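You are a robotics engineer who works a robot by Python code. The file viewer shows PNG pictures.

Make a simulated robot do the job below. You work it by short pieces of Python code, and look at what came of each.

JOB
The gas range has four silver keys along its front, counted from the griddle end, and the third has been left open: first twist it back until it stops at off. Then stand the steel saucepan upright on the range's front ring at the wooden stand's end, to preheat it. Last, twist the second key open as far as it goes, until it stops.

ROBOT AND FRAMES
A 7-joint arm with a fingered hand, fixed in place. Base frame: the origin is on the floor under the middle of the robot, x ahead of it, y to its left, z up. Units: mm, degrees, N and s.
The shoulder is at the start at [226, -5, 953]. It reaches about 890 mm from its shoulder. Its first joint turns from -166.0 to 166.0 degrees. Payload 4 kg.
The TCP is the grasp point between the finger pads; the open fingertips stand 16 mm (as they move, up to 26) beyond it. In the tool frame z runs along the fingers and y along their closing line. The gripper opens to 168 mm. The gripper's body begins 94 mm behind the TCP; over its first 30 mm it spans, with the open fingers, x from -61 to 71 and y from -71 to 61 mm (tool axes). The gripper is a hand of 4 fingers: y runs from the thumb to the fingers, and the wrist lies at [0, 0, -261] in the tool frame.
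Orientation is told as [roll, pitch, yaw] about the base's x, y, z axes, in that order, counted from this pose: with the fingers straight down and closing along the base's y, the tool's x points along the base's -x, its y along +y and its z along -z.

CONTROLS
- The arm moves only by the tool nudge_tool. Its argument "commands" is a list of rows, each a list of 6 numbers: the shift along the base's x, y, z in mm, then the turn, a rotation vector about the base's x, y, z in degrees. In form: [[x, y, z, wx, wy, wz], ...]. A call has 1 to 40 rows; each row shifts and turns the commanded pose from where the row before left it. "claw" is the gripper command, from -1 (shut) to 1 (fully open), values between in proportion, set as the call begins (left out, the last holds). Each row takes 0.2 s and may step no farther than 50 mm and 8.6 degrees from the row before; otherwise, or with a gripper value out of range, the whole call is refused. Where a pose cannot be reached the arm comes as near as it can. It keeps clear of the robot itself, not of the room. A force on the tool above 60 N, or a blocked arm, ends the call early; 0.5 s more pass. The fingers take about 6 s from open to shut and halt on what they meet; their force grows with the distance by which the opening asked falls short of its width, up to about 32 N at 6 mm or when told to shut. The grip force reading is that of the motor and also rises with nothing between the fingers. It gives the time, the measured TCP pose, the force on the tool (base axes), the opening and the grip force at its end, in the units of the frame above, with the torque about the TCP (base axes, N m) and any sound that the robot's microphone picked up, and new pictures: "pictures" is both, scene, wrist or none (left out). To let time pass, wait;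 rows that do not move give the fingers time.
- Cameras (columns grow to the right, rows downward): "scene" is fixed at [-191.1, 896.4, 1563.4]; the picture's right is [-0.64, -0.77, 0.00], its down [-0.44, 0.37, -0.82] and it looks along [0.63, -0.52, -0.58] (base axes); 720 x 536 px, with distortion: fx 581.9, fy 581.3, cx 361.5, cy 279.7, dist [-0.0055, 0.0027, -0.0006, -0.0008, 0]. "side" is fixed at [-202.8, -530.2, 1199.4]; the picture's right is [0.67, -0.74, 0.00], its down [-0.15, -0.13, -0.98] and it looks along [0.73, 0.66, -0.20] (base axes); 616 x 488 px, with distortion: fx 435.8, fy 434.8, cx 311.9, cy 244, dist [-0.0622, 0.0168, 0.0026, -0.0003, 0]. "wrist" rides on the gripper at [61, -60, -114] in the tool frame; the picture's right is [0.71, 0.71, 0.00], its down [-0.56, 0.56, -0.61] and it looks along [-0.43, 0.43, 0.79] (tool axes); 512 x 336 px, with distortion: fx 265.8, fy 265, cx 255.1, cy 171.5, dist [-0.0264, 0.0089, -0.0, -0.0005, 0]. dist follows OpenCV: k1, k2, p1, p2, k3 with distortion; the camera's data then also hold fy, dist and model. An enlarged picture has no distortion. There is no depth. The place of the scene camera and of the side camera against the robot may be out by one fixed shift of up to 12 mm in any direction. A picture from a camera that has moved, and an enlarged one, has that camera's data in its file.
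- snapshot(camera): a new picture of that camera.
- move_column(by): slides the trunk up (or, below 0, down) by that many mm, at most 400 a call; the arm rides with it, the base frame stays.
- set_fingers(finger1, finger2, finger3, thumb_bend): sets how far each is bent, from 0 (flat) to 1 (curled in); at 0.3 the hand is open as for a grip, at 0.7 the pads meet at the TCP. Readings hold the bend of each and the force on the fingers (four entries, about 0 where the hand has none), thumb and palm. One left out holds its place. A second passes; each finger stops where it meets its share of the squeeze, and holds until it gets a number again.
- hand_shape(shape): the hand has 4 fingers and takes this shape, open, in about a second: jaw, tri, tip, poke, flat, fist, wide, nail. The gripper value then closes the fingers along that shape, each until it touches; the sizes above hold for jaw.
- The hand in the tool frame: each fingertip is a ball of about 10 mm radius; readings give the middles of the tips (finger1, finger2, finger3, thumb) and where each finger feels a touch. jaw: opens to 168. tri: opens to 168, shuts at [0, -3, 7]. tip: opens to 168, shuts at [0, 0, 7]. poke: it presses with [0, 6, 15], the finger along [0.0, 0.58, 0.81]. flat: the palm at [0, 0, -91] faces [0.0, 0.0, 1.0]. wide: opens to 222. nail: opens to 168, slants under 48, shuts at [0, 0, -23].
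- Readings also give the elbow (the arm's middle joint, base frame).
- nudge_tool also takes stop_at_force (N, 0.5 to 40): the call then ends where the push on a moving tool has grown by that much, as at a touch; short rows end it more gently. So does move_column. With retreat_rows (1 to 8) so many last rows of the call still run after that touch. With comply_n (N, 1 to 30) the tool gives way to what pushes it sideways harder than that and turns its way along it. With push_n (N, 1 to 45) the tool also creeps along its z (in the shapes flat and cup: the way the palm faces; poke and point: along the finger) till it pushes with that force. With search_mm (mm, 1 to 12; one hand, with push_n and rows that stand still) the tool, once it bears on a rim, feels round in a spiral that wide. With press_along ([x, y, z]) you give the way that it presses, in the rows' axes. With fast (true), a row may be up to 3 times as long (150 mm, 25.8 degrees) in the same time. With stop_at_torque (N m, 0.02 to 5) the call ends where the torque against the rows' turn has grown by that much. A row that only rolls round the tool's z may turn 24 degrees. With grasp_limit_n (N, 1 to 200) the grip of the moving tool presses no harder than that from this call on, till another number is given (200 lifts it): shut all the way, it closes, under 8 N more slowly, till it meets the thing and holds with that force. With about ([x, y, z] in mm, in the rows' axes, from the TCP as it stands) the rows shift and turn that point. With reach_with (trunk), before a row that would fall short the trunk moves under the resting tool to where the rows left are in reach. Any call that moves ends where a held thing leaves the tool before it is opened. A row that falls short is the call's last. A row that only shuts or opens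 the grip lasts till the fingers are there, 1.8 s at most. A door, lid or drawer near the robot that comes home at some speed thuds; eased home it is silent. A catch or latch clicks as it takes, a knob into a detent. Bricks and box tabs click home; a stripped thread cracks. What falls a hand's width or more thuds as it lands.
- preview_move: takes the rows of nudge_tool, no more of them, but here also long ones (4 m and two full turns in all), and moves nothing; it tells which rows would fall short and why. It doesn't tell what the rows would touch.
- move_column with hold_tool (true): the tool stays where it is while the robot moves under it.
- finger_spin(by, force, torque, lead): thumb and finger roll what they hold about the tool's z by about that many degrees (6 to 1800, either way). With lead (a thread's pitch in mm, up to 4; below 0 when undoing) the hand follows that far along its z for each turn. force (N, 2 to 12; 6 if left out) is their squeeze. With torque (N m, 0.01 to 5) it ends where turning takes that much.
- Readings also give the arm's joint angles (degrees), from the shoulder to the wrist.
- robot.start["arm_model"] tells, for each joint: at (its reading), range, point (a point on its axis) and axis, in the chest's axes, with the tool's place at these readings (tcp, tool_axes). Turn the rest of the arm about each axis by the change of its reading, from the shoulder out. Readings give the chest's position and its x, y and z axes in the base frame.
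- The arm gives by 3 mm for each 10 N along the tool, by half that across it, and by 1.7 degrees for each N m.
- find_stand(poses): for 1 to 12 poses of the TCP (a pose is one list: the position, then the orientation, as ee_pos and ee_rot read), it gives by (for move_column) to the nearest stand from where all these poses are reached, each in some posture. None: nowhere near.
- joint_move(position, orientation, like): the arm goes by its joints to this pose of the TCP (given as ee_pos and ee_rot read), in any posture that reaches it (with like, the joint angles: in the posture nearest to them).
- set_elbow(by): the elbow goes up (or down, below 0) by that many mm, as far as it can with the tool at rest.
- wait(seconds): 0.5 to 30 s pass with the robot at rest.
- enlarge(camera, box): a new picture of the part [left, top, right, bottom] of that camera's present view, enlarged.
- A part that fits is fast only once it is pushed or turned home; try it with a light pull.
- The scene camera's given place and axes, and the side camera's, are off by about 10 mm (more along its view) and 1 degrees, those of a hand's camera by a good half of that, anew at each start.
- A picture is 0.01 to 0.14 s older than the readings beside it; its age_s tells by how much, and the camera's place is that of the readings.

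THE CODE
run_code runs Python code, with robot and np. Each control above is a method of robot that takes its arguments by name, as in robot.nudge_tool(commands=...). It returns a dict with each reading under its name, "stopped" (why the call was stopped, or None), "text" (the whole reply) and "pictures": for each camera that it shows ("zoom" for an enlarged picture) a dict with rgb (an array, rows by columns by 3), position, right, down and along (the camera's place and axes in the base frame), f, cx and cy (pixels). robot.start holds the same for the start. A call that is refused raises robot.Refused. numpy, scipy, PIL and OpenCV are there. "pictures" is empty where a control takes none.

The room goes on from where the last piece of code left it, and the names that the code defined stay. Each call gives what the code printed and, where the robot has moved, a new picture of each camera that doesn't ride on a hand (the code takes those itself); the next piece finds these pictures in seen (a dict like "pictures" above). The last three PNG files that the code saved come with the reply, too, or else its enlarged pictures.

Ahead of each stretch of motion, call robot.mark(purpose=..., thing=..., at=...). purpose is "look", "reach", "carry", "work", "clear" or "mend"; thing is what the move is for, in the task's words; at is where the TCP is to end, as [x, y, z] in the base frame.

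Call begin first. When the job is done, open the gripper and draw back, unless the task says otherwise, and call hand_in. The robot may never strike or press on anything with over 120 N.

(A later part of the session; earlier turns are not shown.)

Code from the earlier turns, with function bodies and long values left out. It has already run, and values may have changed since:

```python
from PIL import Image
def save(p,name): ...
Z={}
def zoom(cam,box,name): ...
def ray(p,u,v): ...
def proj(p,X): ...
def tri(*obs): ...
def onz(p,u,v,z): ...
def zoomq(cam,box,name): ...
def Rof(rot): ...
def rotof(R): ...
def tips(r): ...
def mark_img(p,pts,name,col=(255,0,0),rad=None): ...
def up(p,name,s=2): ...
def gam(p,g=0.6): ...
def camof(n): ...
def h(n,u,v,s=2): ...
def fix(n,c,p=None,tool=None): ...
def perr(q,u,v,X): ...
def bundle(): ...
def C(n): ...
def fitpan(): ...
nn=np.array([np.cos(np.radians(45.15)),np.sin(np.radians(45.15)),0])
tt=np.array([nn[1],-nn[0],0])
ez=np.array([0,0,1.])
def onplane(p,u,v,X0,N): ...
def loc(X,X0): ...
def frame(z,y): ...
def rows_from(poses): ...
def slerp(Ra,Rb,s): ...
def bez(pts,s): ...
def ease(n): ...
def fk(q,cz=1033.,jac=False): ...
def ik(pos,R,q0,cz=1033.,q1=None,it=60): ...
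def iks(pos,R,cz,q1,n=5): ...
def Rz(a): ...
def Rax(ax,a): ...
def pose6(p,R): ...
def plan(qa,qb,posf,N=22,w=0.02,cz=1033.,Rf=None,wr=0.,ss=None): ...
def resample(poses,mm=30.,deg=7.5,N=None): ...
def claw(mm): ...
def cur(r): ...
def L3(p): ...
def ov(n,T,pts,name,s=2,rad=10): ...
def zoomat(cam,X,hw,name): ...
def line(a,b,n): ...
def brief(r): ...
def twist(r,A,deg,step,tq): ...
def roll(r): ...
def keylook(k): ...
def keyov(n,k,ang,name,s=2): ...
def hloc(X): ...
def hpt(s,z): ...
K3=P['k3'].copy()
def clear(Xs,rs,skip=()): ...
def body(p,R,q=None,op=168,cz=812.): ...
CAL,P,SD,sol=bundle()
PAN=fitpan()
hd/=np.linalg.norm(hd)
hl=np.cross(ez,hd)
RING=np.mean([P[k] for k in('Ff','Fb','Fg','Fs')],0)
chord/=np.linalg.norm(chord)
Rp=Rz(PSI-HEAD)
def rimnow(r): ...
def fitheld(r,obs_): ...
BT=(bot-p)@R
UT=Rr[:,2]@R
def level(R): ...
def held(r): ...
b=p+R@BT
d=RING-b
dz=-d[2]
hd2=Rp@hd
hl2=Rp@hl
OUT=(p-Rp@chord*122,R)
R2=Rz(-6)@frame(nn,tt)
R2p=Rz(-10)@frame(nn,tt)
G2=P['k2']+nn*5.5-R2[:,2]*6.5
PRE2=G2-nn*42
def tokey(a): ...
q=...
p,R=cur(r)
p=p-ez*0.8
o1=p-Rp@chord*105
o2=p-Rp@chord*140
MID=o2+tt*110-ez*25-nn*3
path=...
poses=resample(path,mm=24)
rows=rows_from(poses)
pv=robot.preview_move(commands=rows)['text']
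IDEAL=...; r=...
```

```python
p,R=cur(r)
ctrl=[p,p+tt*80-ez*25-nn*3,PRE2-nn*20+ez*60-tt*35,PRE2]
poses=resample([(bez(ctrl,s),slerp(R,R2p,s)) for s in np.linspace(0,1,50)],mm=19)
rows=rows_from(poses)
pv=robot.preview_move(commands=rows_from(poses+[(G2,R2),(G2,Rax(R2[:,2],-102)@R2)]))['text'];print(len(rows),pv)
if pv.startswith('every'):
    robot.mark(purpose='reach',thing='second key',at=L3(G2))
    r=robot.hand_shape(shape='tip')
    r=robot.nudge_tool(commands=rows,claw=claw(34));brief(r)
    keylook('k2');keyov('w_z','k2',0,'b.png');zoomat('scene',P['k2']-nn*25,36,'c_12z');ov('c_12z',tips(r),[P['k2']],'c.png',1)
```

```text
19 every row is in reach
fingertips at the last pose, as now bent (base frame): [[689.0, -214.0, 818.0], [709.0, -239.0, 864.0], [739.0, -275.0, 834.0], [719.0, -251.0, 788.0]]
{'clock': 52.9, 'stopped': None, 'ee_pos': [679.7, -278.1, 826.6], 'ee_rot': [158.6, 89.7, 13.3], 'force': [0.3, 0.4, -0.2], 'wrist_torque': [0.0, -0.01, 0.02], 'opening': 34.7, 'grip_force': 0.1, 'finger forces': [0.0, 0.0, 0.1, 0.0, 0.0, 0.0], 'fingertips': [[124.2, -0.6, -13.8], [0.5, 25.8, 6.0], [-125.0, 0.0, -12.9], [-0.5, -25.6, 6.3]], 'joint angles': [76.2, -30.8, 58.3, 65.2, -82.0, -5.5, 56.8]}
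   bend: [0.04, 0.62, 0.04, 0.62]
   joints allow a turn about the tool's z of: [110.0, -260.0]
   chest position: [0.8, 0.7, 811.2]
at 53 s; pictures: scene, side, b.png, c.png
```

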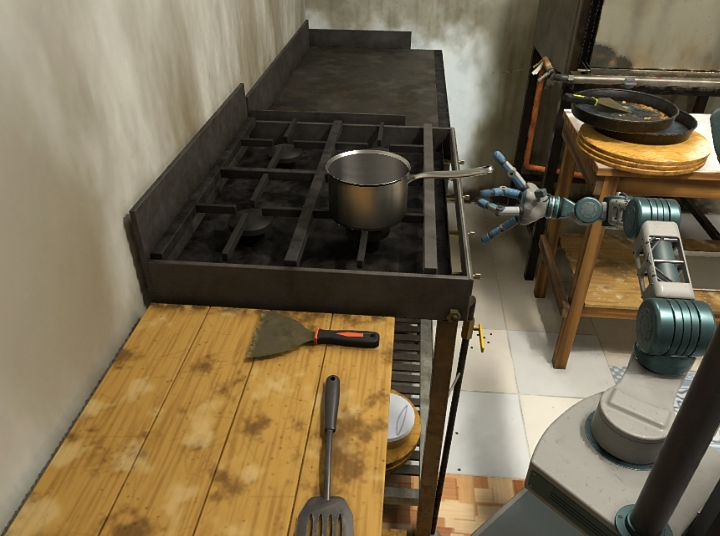

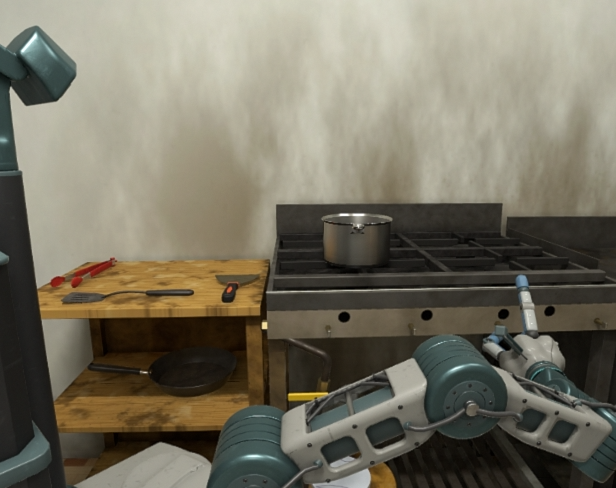

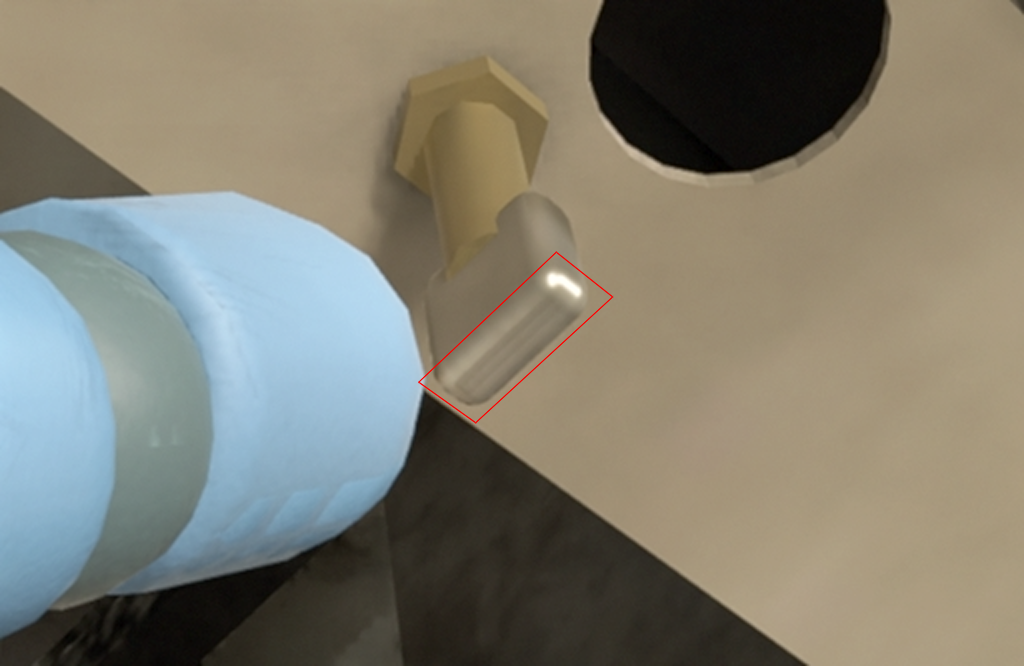

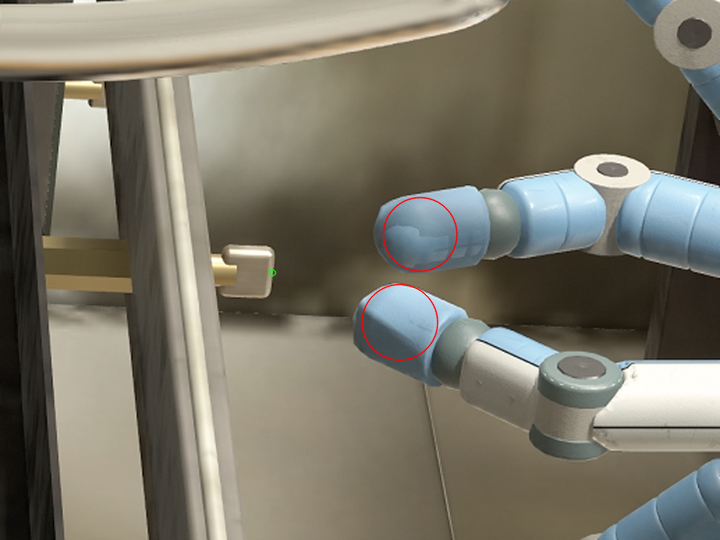

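```python
G2=P['k2']+nn*5.5-R2[:,2]*6.5+ez*0.2
rows=rows_from(line(cur(r),(G2,R2),6))
pv=robot.preview_move(commands=rows+[[0,0,0]+list(map(float,-R2[:,2]*104))])['text'];print(pv)
if pv.startswith('every'):
    robot.mark(purpose='reach',thing='second key',at=L3(G2))
    r=robot.nudge_tool(commands=rows,claw=claw(18));brief(r)
    p,R=cur(r);off=(G2-p)@R;print(off)
    if np.abs(off).max()<3:
        fixrow=list(map(float,G2-p)) if np.abs(off).max()>1.2 else [0,0,0]
        r=robot.nudge_tool(commands=[fixrow+[0,0,0]]+([[0]*6]*4 if any(fixrow) else []),claw=-1);brief(r)
keylook('k2')
```

```text
every row is in reach
fingertips at the last pose, as now bent (base frame): [[625.0, -164.0, 796.0], [711.0, -241.0, 851.0], [776.0, -353.0, 855.0], [719.0, -251.0, 800.0]]
{'clock': 54.5, 'stopped': None, 'ee_pos': [710.5, -251.7, 824.9], 'ee_rot': [-16.2, 89.4, -156.9], 'force': [-0.2, -0.7, -1.4], 'wrist_torque': [-0.03, 0.02, -0.03], 'opening': 18.7, 'grip_force': 0.0, 'finger forces': [0.0, 0.1, 0.1, 0.0, 0.1, 0.0], 'fingertips': [[124.4, 0.0, -11.8], [0.4, 18.4, 7.2], [-123.8, -0.2, -13.6], [0.0, -17.7, 7.1]], 'joint angles': [68.5, -25.3, 62.8, 55.1, -83.2, -3.1, 62.4]}
   bend: [0.05, 0.66, 0.04, 0.66]
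   joints allow a turn about the tool's z of: [110.0, -260.0]
   chest position: [0.6, 0.8, 811.2]
[ 1.1 -1.8  0.9]
{'clock': 55.9, 'stopped': None, 'ee_pos': [710.5, -247.9, 827.0], 'ee_rot': [-16.5, 89.6, -157.1], 'force': [0.0, -0.6, 1.1], 'wrist_torque': [0.04, 0.0, -0.03], 'opening': 4.8, 'grip_force': 31.4, 'finger forces': [0.0, 29.0, 0.0, 0.0, 27.3, 0.1], 'fingertips': [[114.7, -0.8, -4.9], [-0.2, 11.4, 6.5], [-115.1, -0.1, -4.7], [0.6, -8.2, 4.0]], 'joint angles': [68.6, -25.7, 62.3, 55.8, -83.0, -3.3, 62.2]}
   mean force: [0.21, -0.18, 0.24]
   bend: [0.14, 0.7, 0.13, 0.69]
   touch: [-, [0.5, 5.5, 7.0], -, [0.4, -2.3, 7.1]]
   joints allow a turn about the tool's z of: [110.0, -260.0]
   chest position: [0.7, 0.7, 811.2]
at 56 s; pictures: scene, side, b.png, c.png
```

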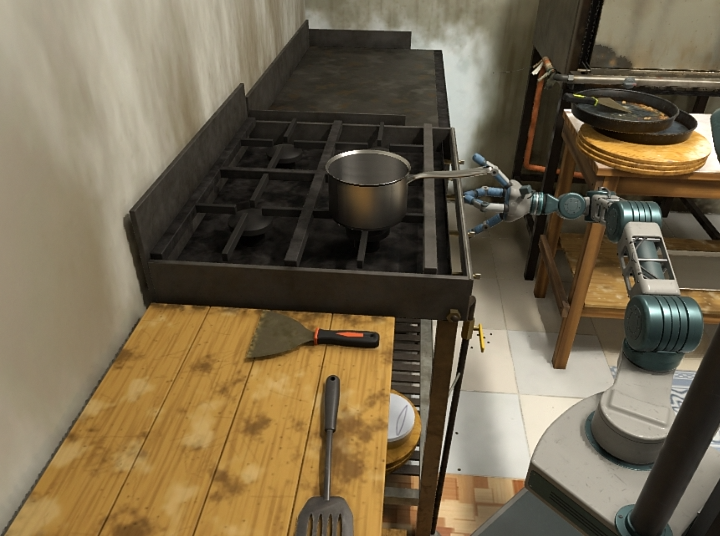

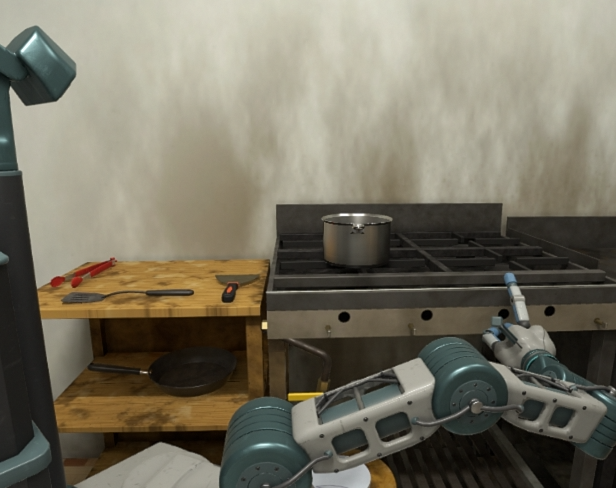

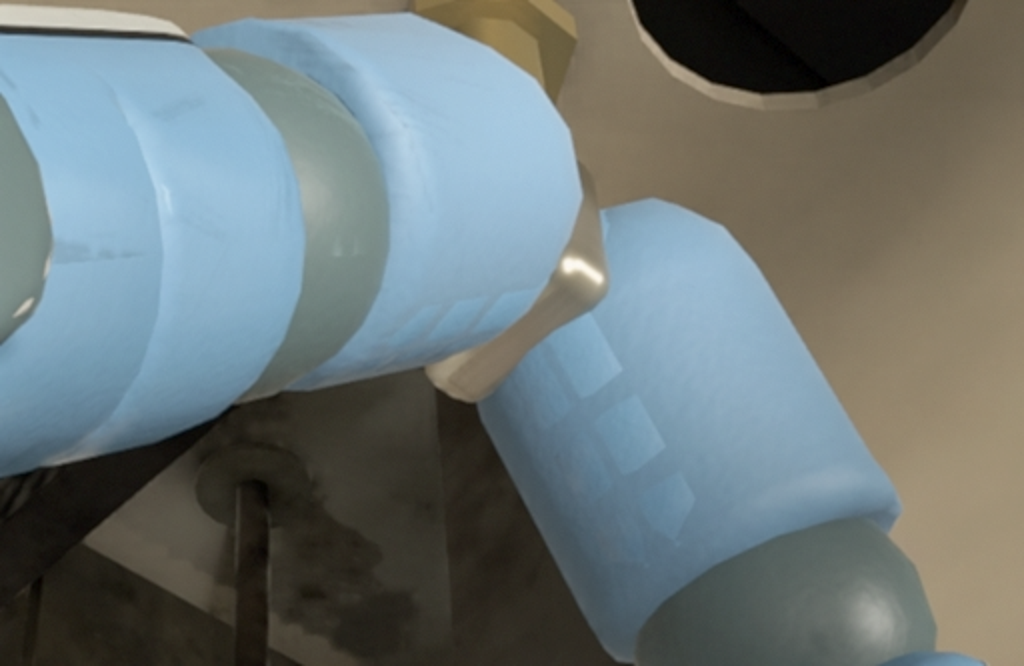

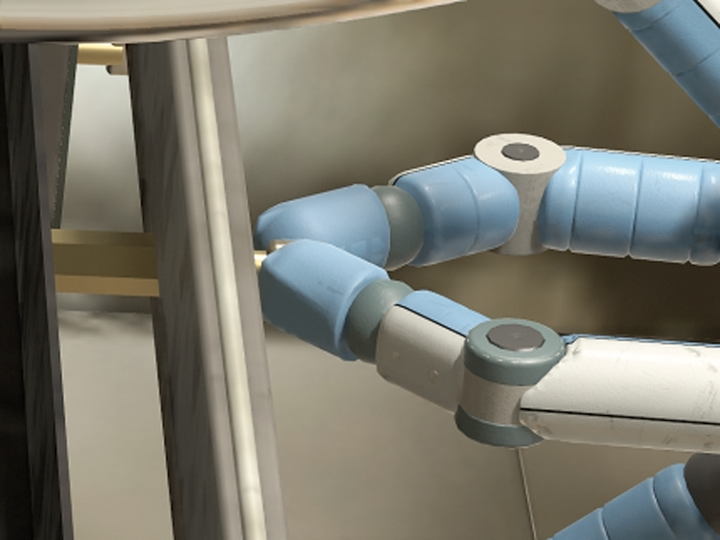

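```python
robot.mark(purpose='work',thing='second key',at=L3(G2))
p,R=cur(r)
steps=[4]+[6]*13+[4,4,3,3,2,2,2]
r=robot.nudge_tool(commands=[[0,0,0]+list(map(float,-R[:,2]*s)) for s in steps],about=L3(R[:,1]*1.2),stop_at_torque=0.22)
brief(r);print('roll',roll(r),'tq',np.array(r['wrist_torque'])@nn)
keylook('k2');keyov('w_z','k2',90,'b.png');keyov('c_z','k2',90,'c.png',1)
```

```text
{'clock': 60.5, 'stopped': None, 'ee_pos': [710.3, -248.3, 824.7], 'ee_rot': [89.9, -11.5, -50.5], 'force': [0.7, -0.7, 0.4], 'wrist_torque': [0.07, -0.06, 0.05], 'opening': 4.8, 'grip_force': 31.2, 'finger forces': [0.1, 30.0, 0.1, 0.1, 29.0, 0.0], 'fingertips': [[98.3, -0.1, 5.0], [-0.4, 10.1, 6.0], [-104.6, 0.2, 2.6], [-0.7, -8.2, 5.4]], 'joint angles': [81.9, -42.8, 73.6, 31.8, -79.1, -2.9, -26.7]}
   bend: [0.27, 0.7, 0.21, 0.69]
   touch: [-, [0.5, 4.8, 8.0], -, [-1.6, -2.8, 5.9]]
   joints allow a turn about the tool's z of: [210.0, -160.0]
   chest position: [0.7, 0.7, 811.7]
roll -11.4 tq 0.006830387695466846
at 61 s; pictures: scene, side, b.png, c.png
```

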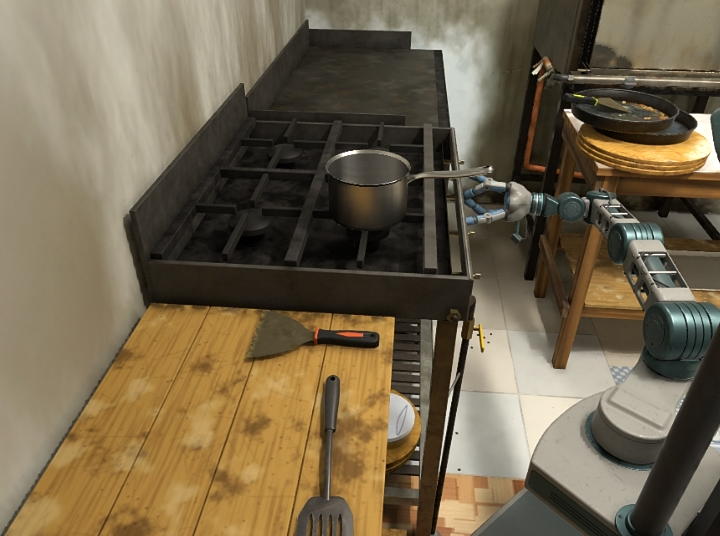

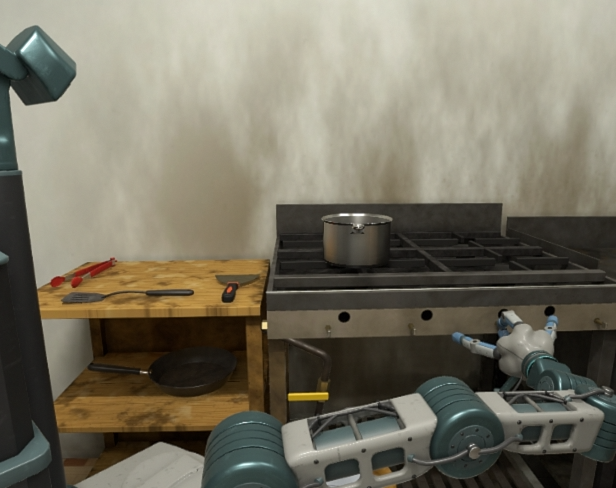

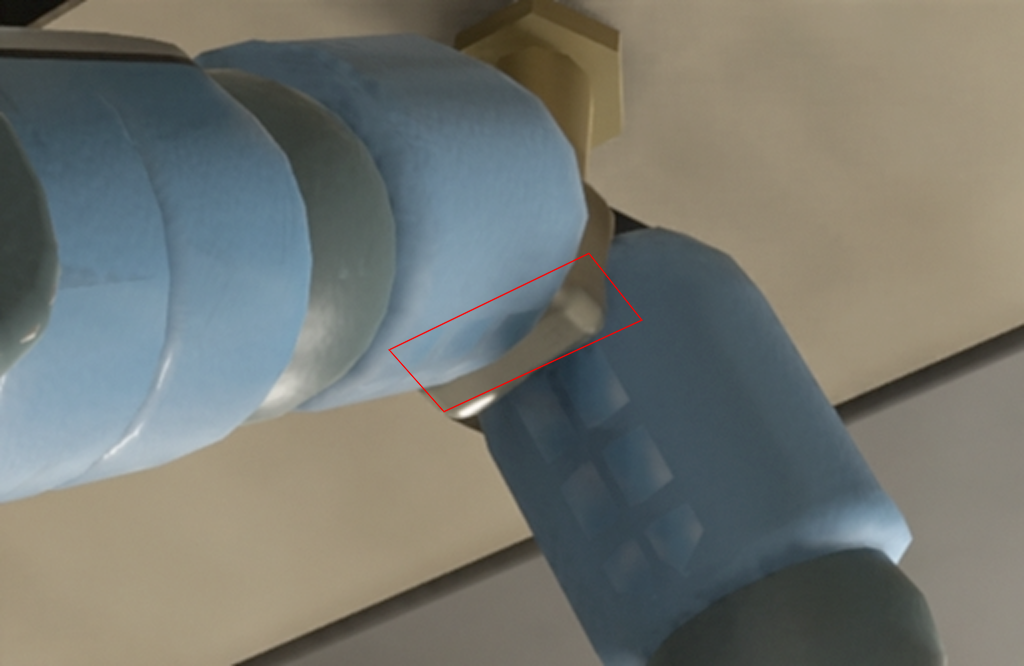

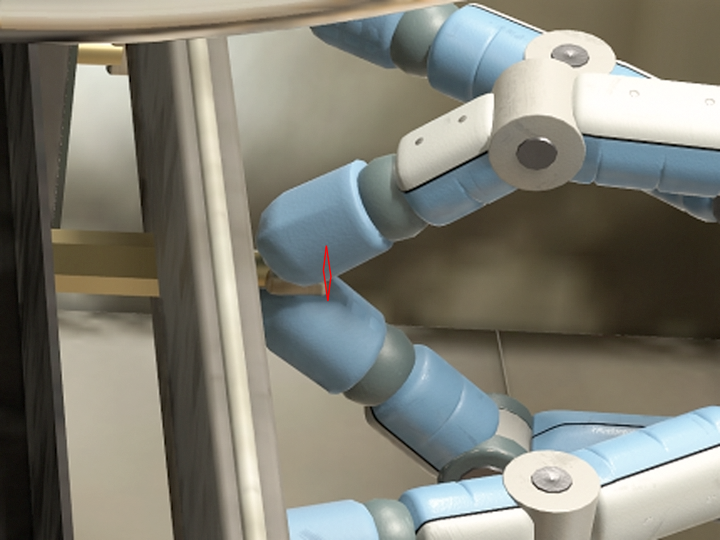

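```python
p,R=cur(r)
r=robot.nudge_tool(commands=[[0,0,0]+list(map(float,-R[:,2]*2))]*5,about=L3(R[:,1]*1.0),stop_at_torque=0.16)
brief(r);print('roll',roll(r),'tq',np.array(r['wrist_torque'])@nn)
keylook('k2');keyov('w_z','k2',90,'b.png');keyov('c_z','k2',90,'c.png',1)
```

```text
{'clock': 62.2, 'stopped': None, 'ee_pos': [710.4, -248.3, 824.8], 'ee_rot': [89.8, -21.6, -50.3], 'force': [-0.5, -0.2, 0.3], 'wrist_torque': [0.08, -0.04, 0.05], 'opening': 4.9, 'grip_force': 32.0, 'finger forces': [0.0, 30.7, 0.0, 0.0, 30.7, 0.0], 'fingertips': [[98.3, -0.1, 5.0], [-0.3, 9.2, 5.6], [-97.7, -0.4, 4.6], [-0.7, -8.2, 5.4]], 'joint angles': [82.7, -43.8, 74.9, 29.0, -78.7, -2.6, -35.3]}
   bend: [0.27, 0.7, 0.27, 0.69]
   touch: [-, [-0.3, 4.6, 7.8], -, [-1.5, -3.8, 5.8]]
   joints allow a turn about the tool's z of: [220.0, -150.0]
   chest position: [0.6, 0.6, 811.7]
roll -21.5 tq 0.02806203042569848
at 62 s; pictures: scene, side, b.png, c.png
```

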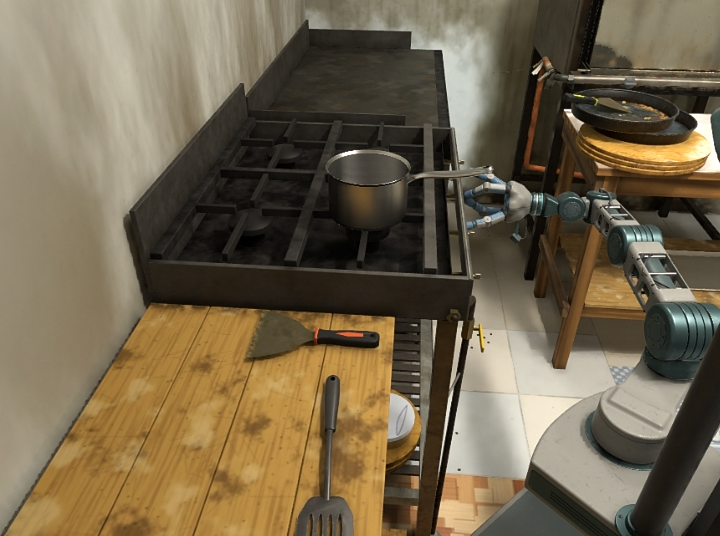

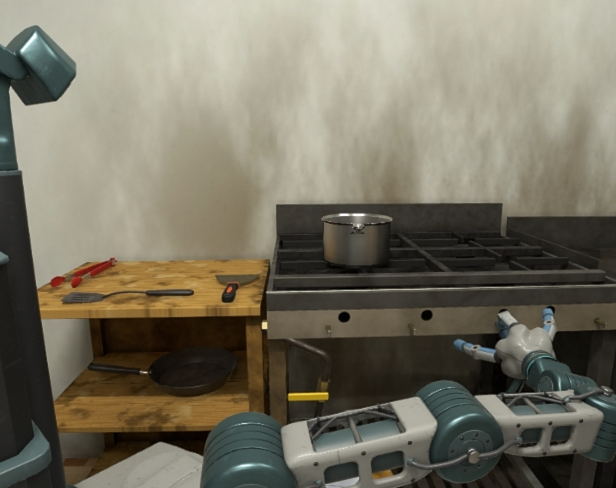

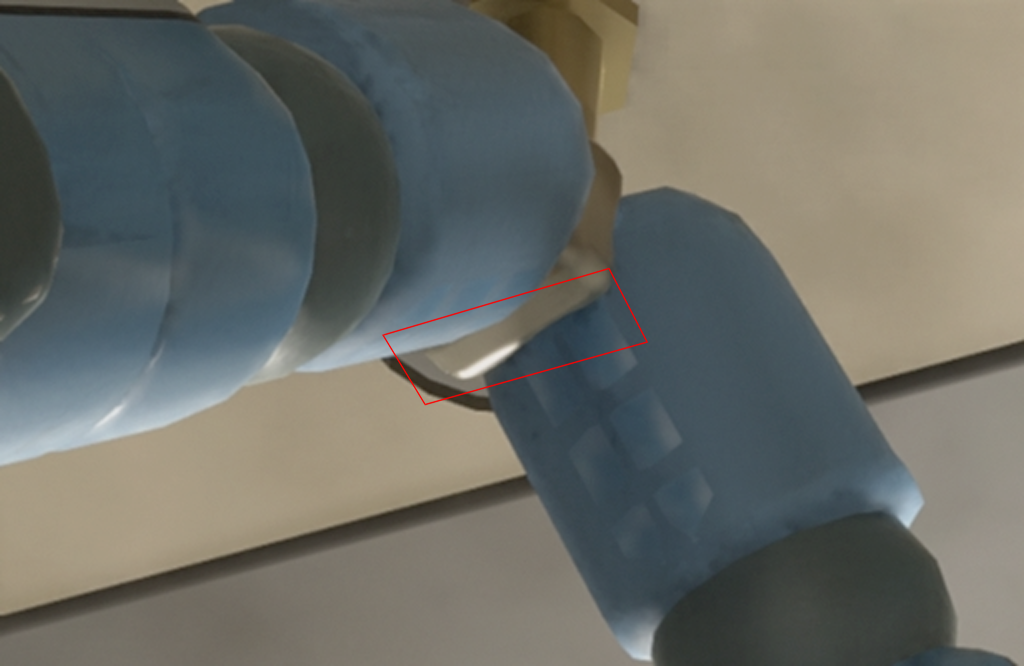

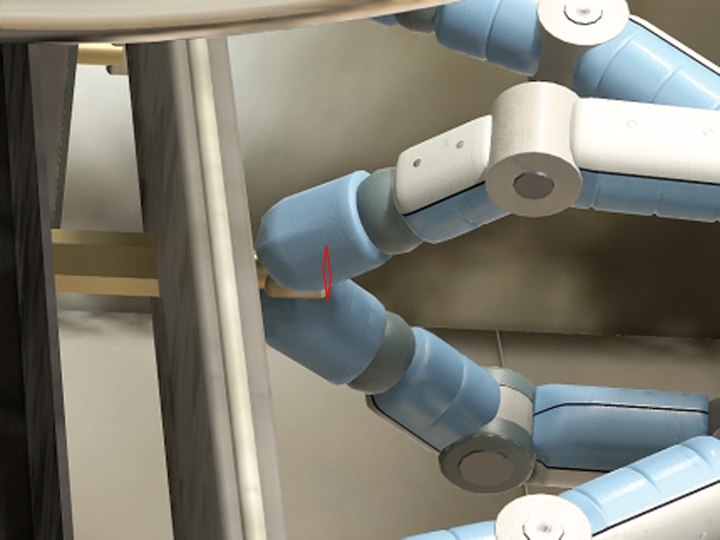

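```python
p,R=cur(r)
rows=[[0,0,0]+list(map(float,-R[:,2]*3))]*27
pv=robot.preview_move(commands=rows)['text'];print(pv)
if pv.startswith('every'):
    r=robot.nudge_tool(commands=rows,about=L3(R[:,1]*0.5),stop_at_torque=0.12)
    brief(r);print('roll',roll(r),'tq',np.array(r['wrist_torque'])@nn)
    keylook('k2');keyov('w_z','k2',roll(r)+90,'b.png');keyov('c_z','k2',roll(r)+90,'c.png',1)
```

```text
every row is in reach
fingertips at the last pose, as now bent (base frame): [[728.0, -263.0, 730.0], [710.0, -239.0, 823.0], [701.0, -229.0, 921.0], [720.0, -252.0, 827.0]]
{'clock': 65.6, 'stopped': 'stopped in row 14: the torque grew by the amount asked; the commanded pose is now the measured one', 'ee_pos': [710.6, -248.4, 824.6], 'ee_rot': [89.3, -60.7, -50.0], 'force': [0.2, -0.4, -0.1], 'wrist_torque': [0.14, 0.12, 0.05], 'opening': 4.9, 'grip_force': 31.7, 'finger forces': [0.0, 32.5, 0.0, 0.1, 34.0, 0.1], 'fingertips': [[98.3, -0.1, 5.0], [0.1, 9.0, 5.4], [-97.7, -0.4, 4.6], [-0.1, -9.2, 4.6]], 'joint angles': [84.6, -46.3, 80.2, 17.3, -77.8, -1.3, -68.2]}
   bend: [0.27, 0.7, 0.27, 0.69]
   touch: [-, [1.2, 4.3, 6.3], -, [-0.8, -3.3, 6.1]]
   joints allow a turn about the tool's z of: [260.0, -110.0]
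   chest position: [0.7, 0.6, 811.7]
   stopped in row 14: the torque grew by the amount asked; the commanded pose is now the measured one
roll -60.6 tq 0.1838101090903193
at 66 s; pictures: scene, side, b.png, c.png
```

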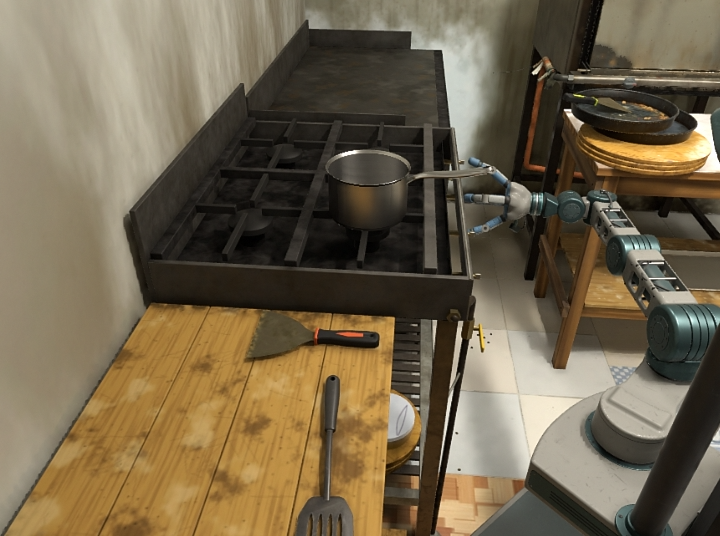

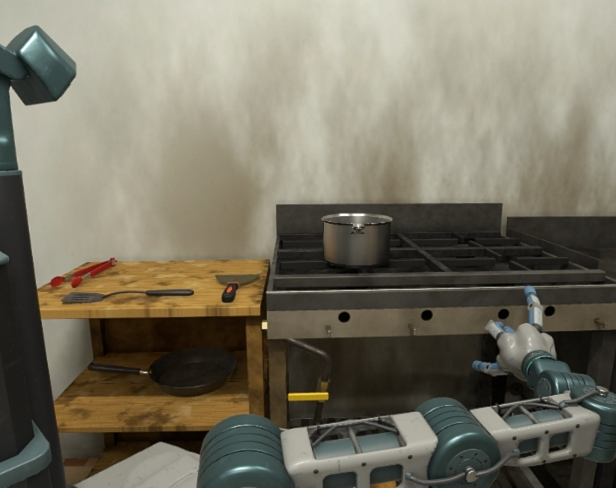

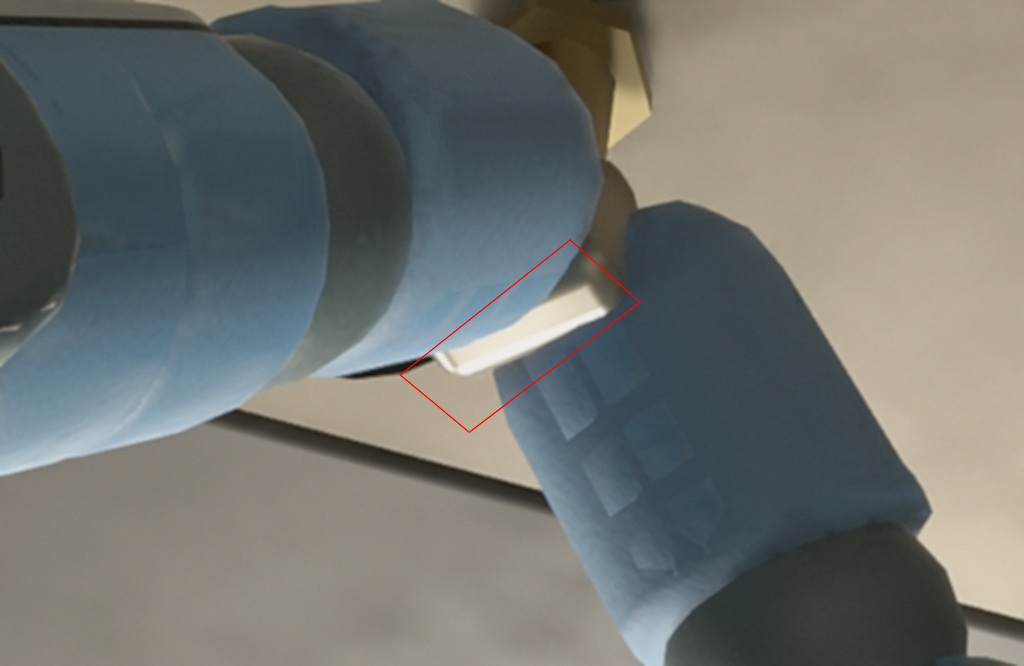

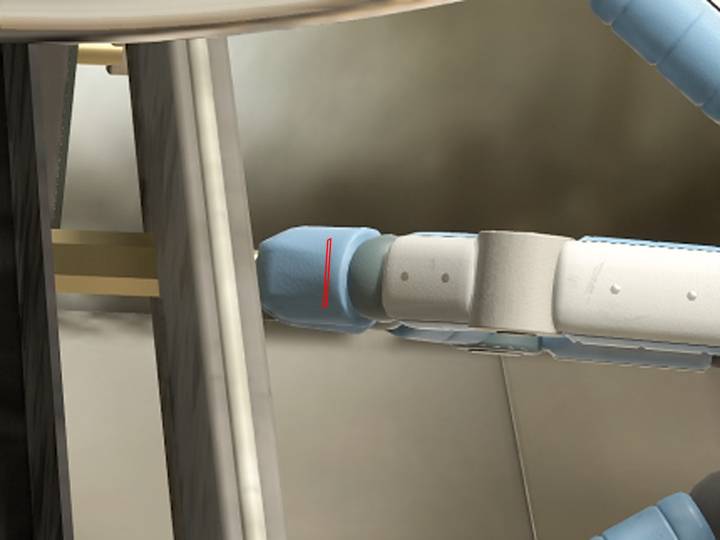

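```python
Z['w_stop']=Z['w_z']
a=onplane(C('w_stop'),468/2,374/2,P['k2'],nn);b=onplane(C('w_stop'),604/2,315/2,P['k2'],nn);d=b-a
ang=np.degrees(np.arctan2(d@tt,d[2]))%180;print('key turned by',180-ang)
p,R=cur(r)
tgt=(p-nn*45,Rz(-5)@R);tgt2=(p-nn*100-tt*50+ez*25,Rz(-16)@R)
path=[(bez([p,tgt[0],p-nn*80,tgt2[0]],s),slerp(R,tgt2[1],s)) for s in np.linspace(0,1,30)]
poses=resample(path,mm=22);q=np.array(r['joint angles'])
for pp,RR in poses:
    q,e=ik(pp,RR,q,812.);print(loc(pp,K3),np.round(q),round(e,1),clear(*body(pp,RR,q,50),skip=('keys','range','grate')))
rows=[[0]*6]*2+rows_from(poses);print(robot.preview_move(commands=rows)['text'])
```

```text
key turned by 136.178276826881
[ -0.3 193.1 824.6] [ 85. -47.  80.  17. -78.  -1. -68.] 0.0 (215, 'table', 12)
[ -7.3 193.1 824.6] [ 87. -49.  80.  17. -77.  -1. -68.] 0.0 (219, 'table', 12)
[-21.3 192.9 824.7] [ 92. -54.  80.  18. -75.  -2. -68.] 0.0 (227, 'table', 12)
[-42.1 191.2 825.6] [101. -62.  80.  18. -73.  -2. -68.] 0.0 (242, 'table', 12)
[-62.1 185.9 828.2] [110. -70.  79.  18. -70.  -2. -68.] 0.0 (264, 'table', 12)
[-79.2 175.2 833.6] [120. -80.  78.  19. -68.  -2. -67.] 0.0 (282, 'valve', 6)
[-91.7 160.2 841.1] [130. -90.  77.  20. -66.  -2. -67.] 0.0 (272, 'valve', 6)
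[-97.8 149.  846.7] [136. -96.  76.  20. -64.  -2. -66.] 0.0 (264, 'valve', 6)
[-100.3  143.1  849.6] [139. -99.  76.  20. -64.  -2. -66.] 0.0 (260, 'valve', 6)
every row is in reach
fingertips at the last pose, as now bent (base frame): [[589.0, -240.0, 764.0], [605.0, -276.0, 854.0], [628.0, -327.0, 936.0], [612.0, -291.0, 846.0]]
at 66 s; pictures: scene, side
```

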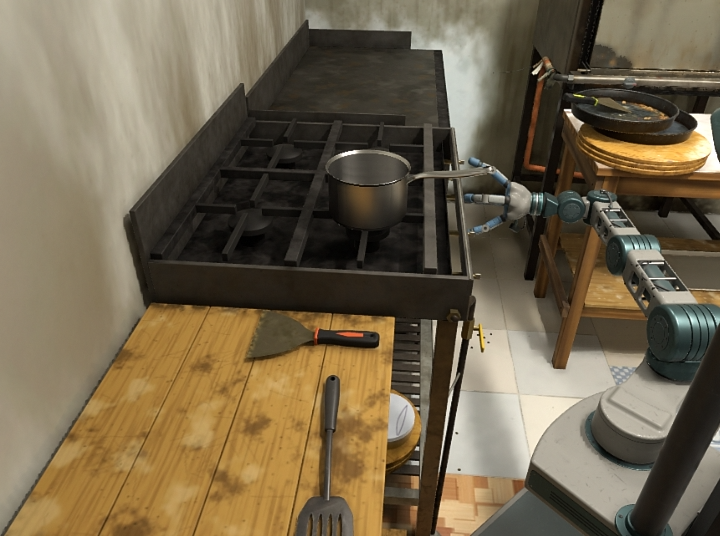

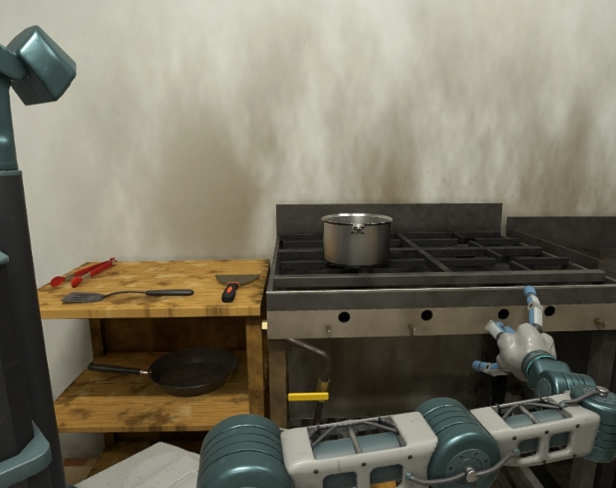

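```python
tgt2=(p-nn*135-tt*60+ez*25,Rz(-22)@R)
path=[(bez([p,p-nn*50,p-nn*95,tgt2[0]],s),slerp(R,tgt2[1],s)) for s in np.linspace(0,1,30)]
rows=[[0]*6]*2+rows_from(resample(path,mm=20));pv=robot.preview_move(commands=rows)['text'];print(pv)
if pv.startswith('every'):
    robot.mark(purpose='clear',thing='second key',at=L3(tgt2[0]))
    r=robot.nudge_tool(commands=rows,claw=1);brief(r)
ims=[]
for k,a in (('k4',0),('k3',0),('k2',45),('k1',0)):
    zoomat('side',P[k],25,'s_z');keyov('s_z',k,a,'t.png',1);ims.append(np.array(Image.open('t.png')))
Image.fromarray(np.vstack([np.hstack(ims[:2]),np.hstack(ims[2:])])).save('a.png')
zoomat('wrist',P['k2'],45,'w_z');keyov('w_z','k2',45,'b.png')
zoomq('scene',[280,130,580,360],'c_end');ov('c_end',tips(r),IDEAL[:24],'c.png',2)
```

```text
every row is in reach
fingertips at the last pose, as now bent (base frame): [[562.0, -256.0, 764.0], [574.0, -294.0, 855.0], [591.0, -347.0, 936.0], [579.0, -309.0, 846.0]]
{'clock': 70.6, 'stopped': None, 'ee_pos': [571.6, -304.0, 849.2], 'ee_rot': [89.9, -61.2, -73.0], 'force': [0.2, -0.1, -0.4], 'wrist_torque': [0.0, 0.0, -0.03], 'opening': 168.2, 'grip_force': 0.1, 'finger forces': [0.0, 0.0, 0.1, 0.1, 0.0, 0.0], 'fingertips': [[124.0, 0.0, -11.5], [0.1, 92.9, 6.7], [-124.8, -0.1, -12.9], [0.3, -92.2, 6.6]], 'joint angles': [122.4, -78.8, 44.2, 84.6, -66.1, -17.9, -96.2]}
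   bend: [0.05, 0.3, 0.04, 0.3]
   joints allow a turn about the tool's z of: [290.0, -20.0]
   chest position: [0.6, 0.8, 811.0]
at 71 s; pictures: scene, side, a.png, b.png, c.png
```

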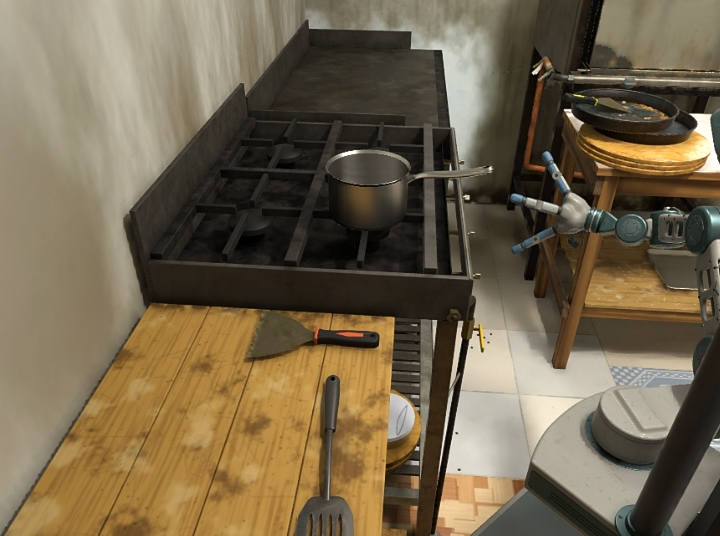

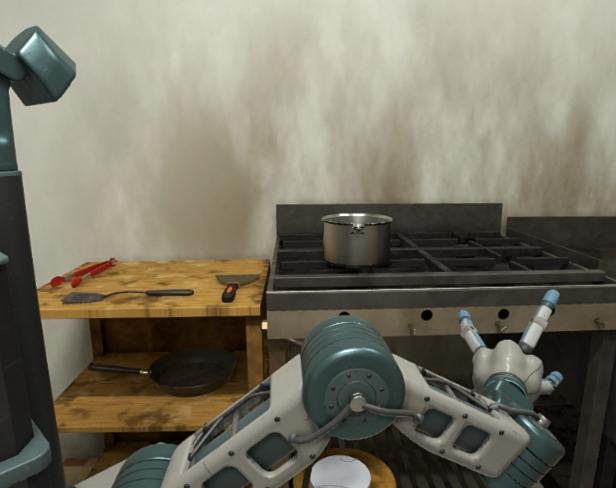

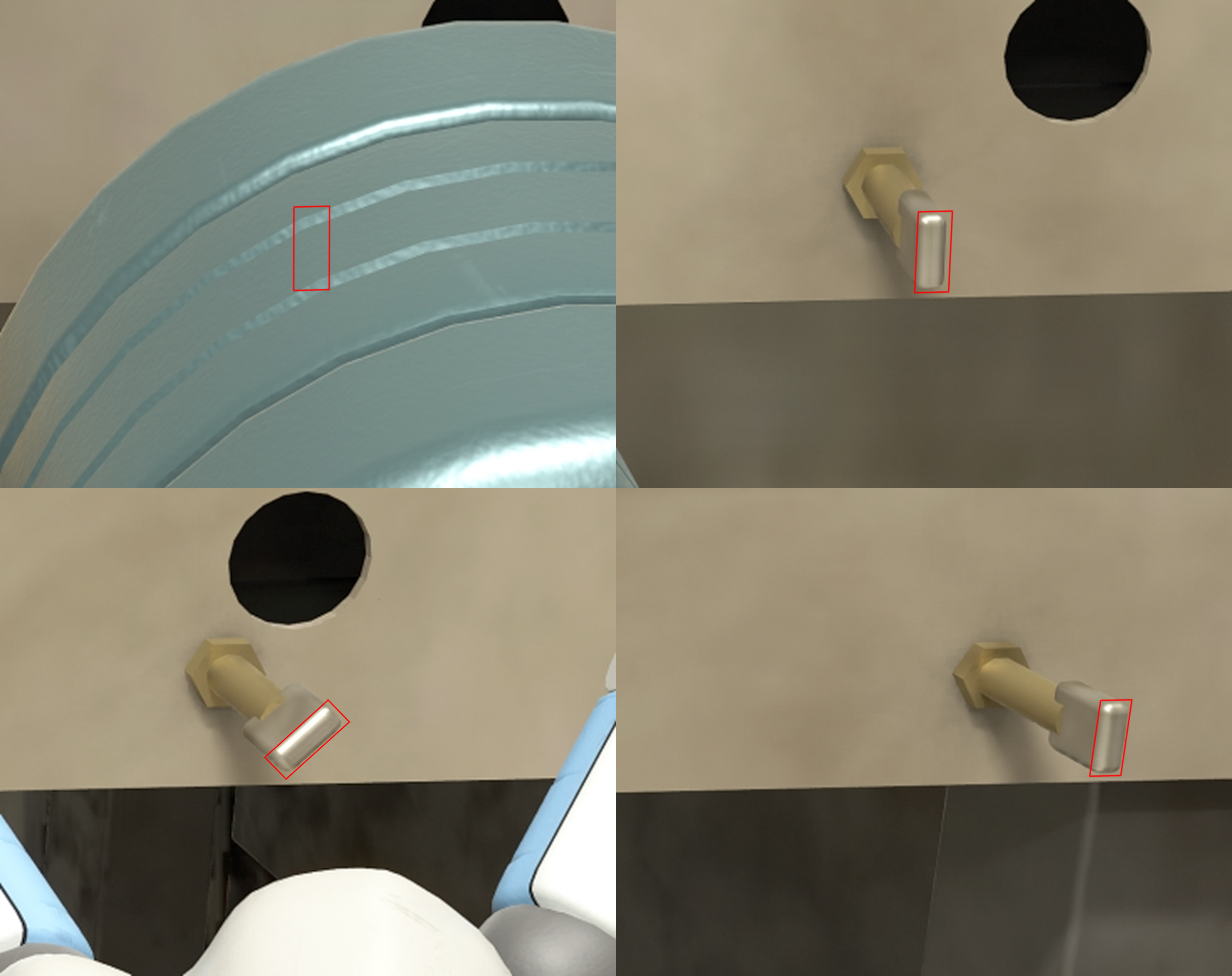

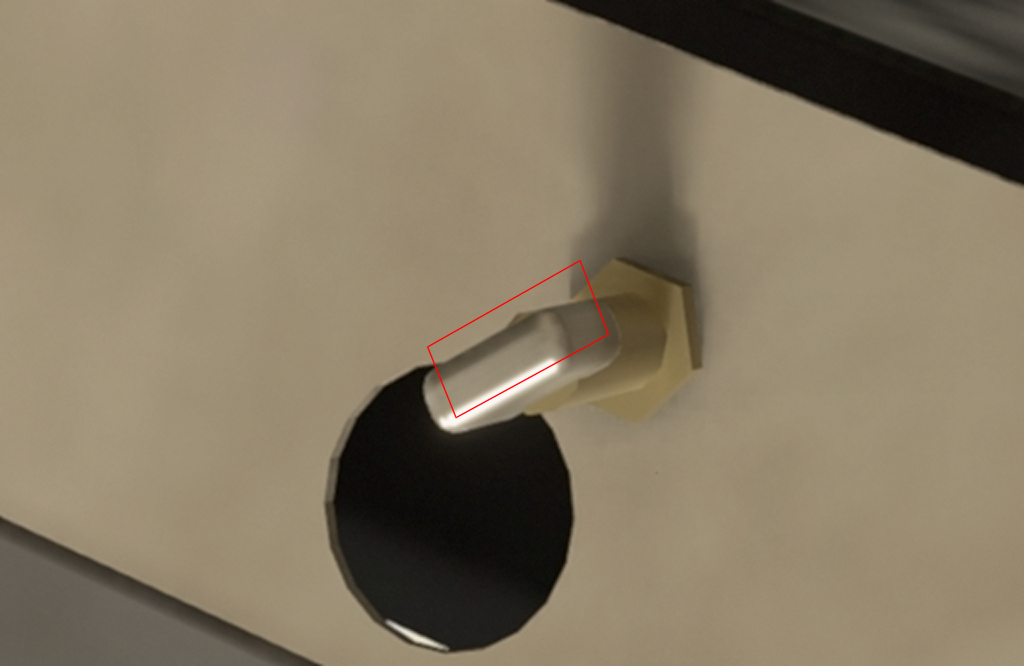

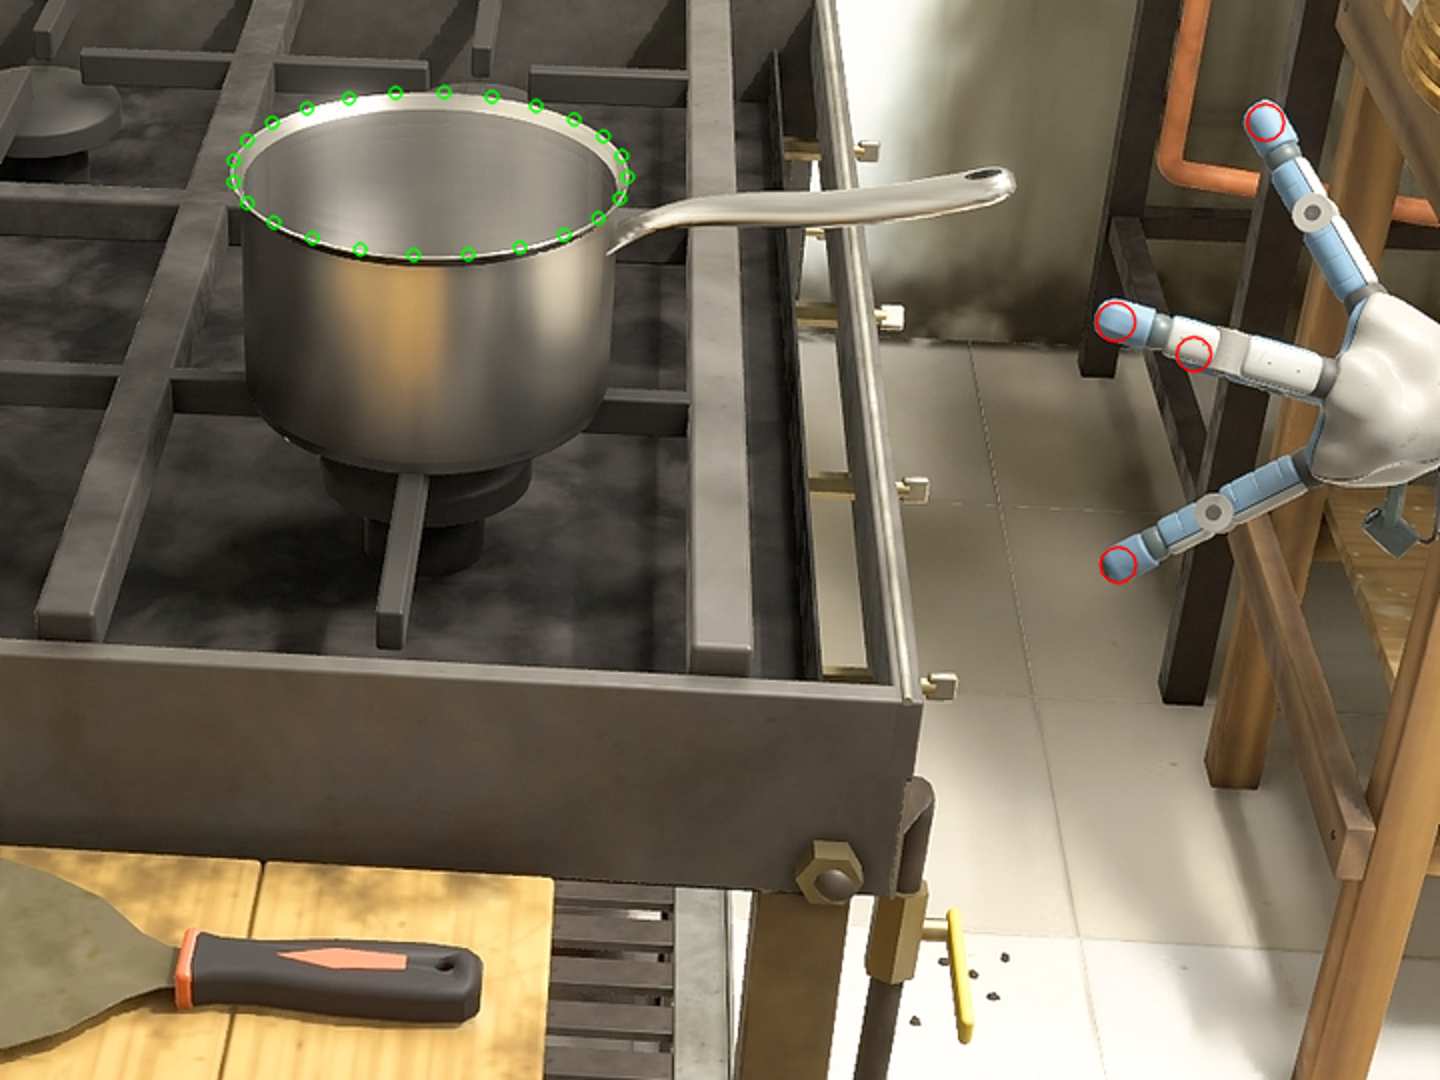

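Request:
hand_in()

```text
Handed in.
```

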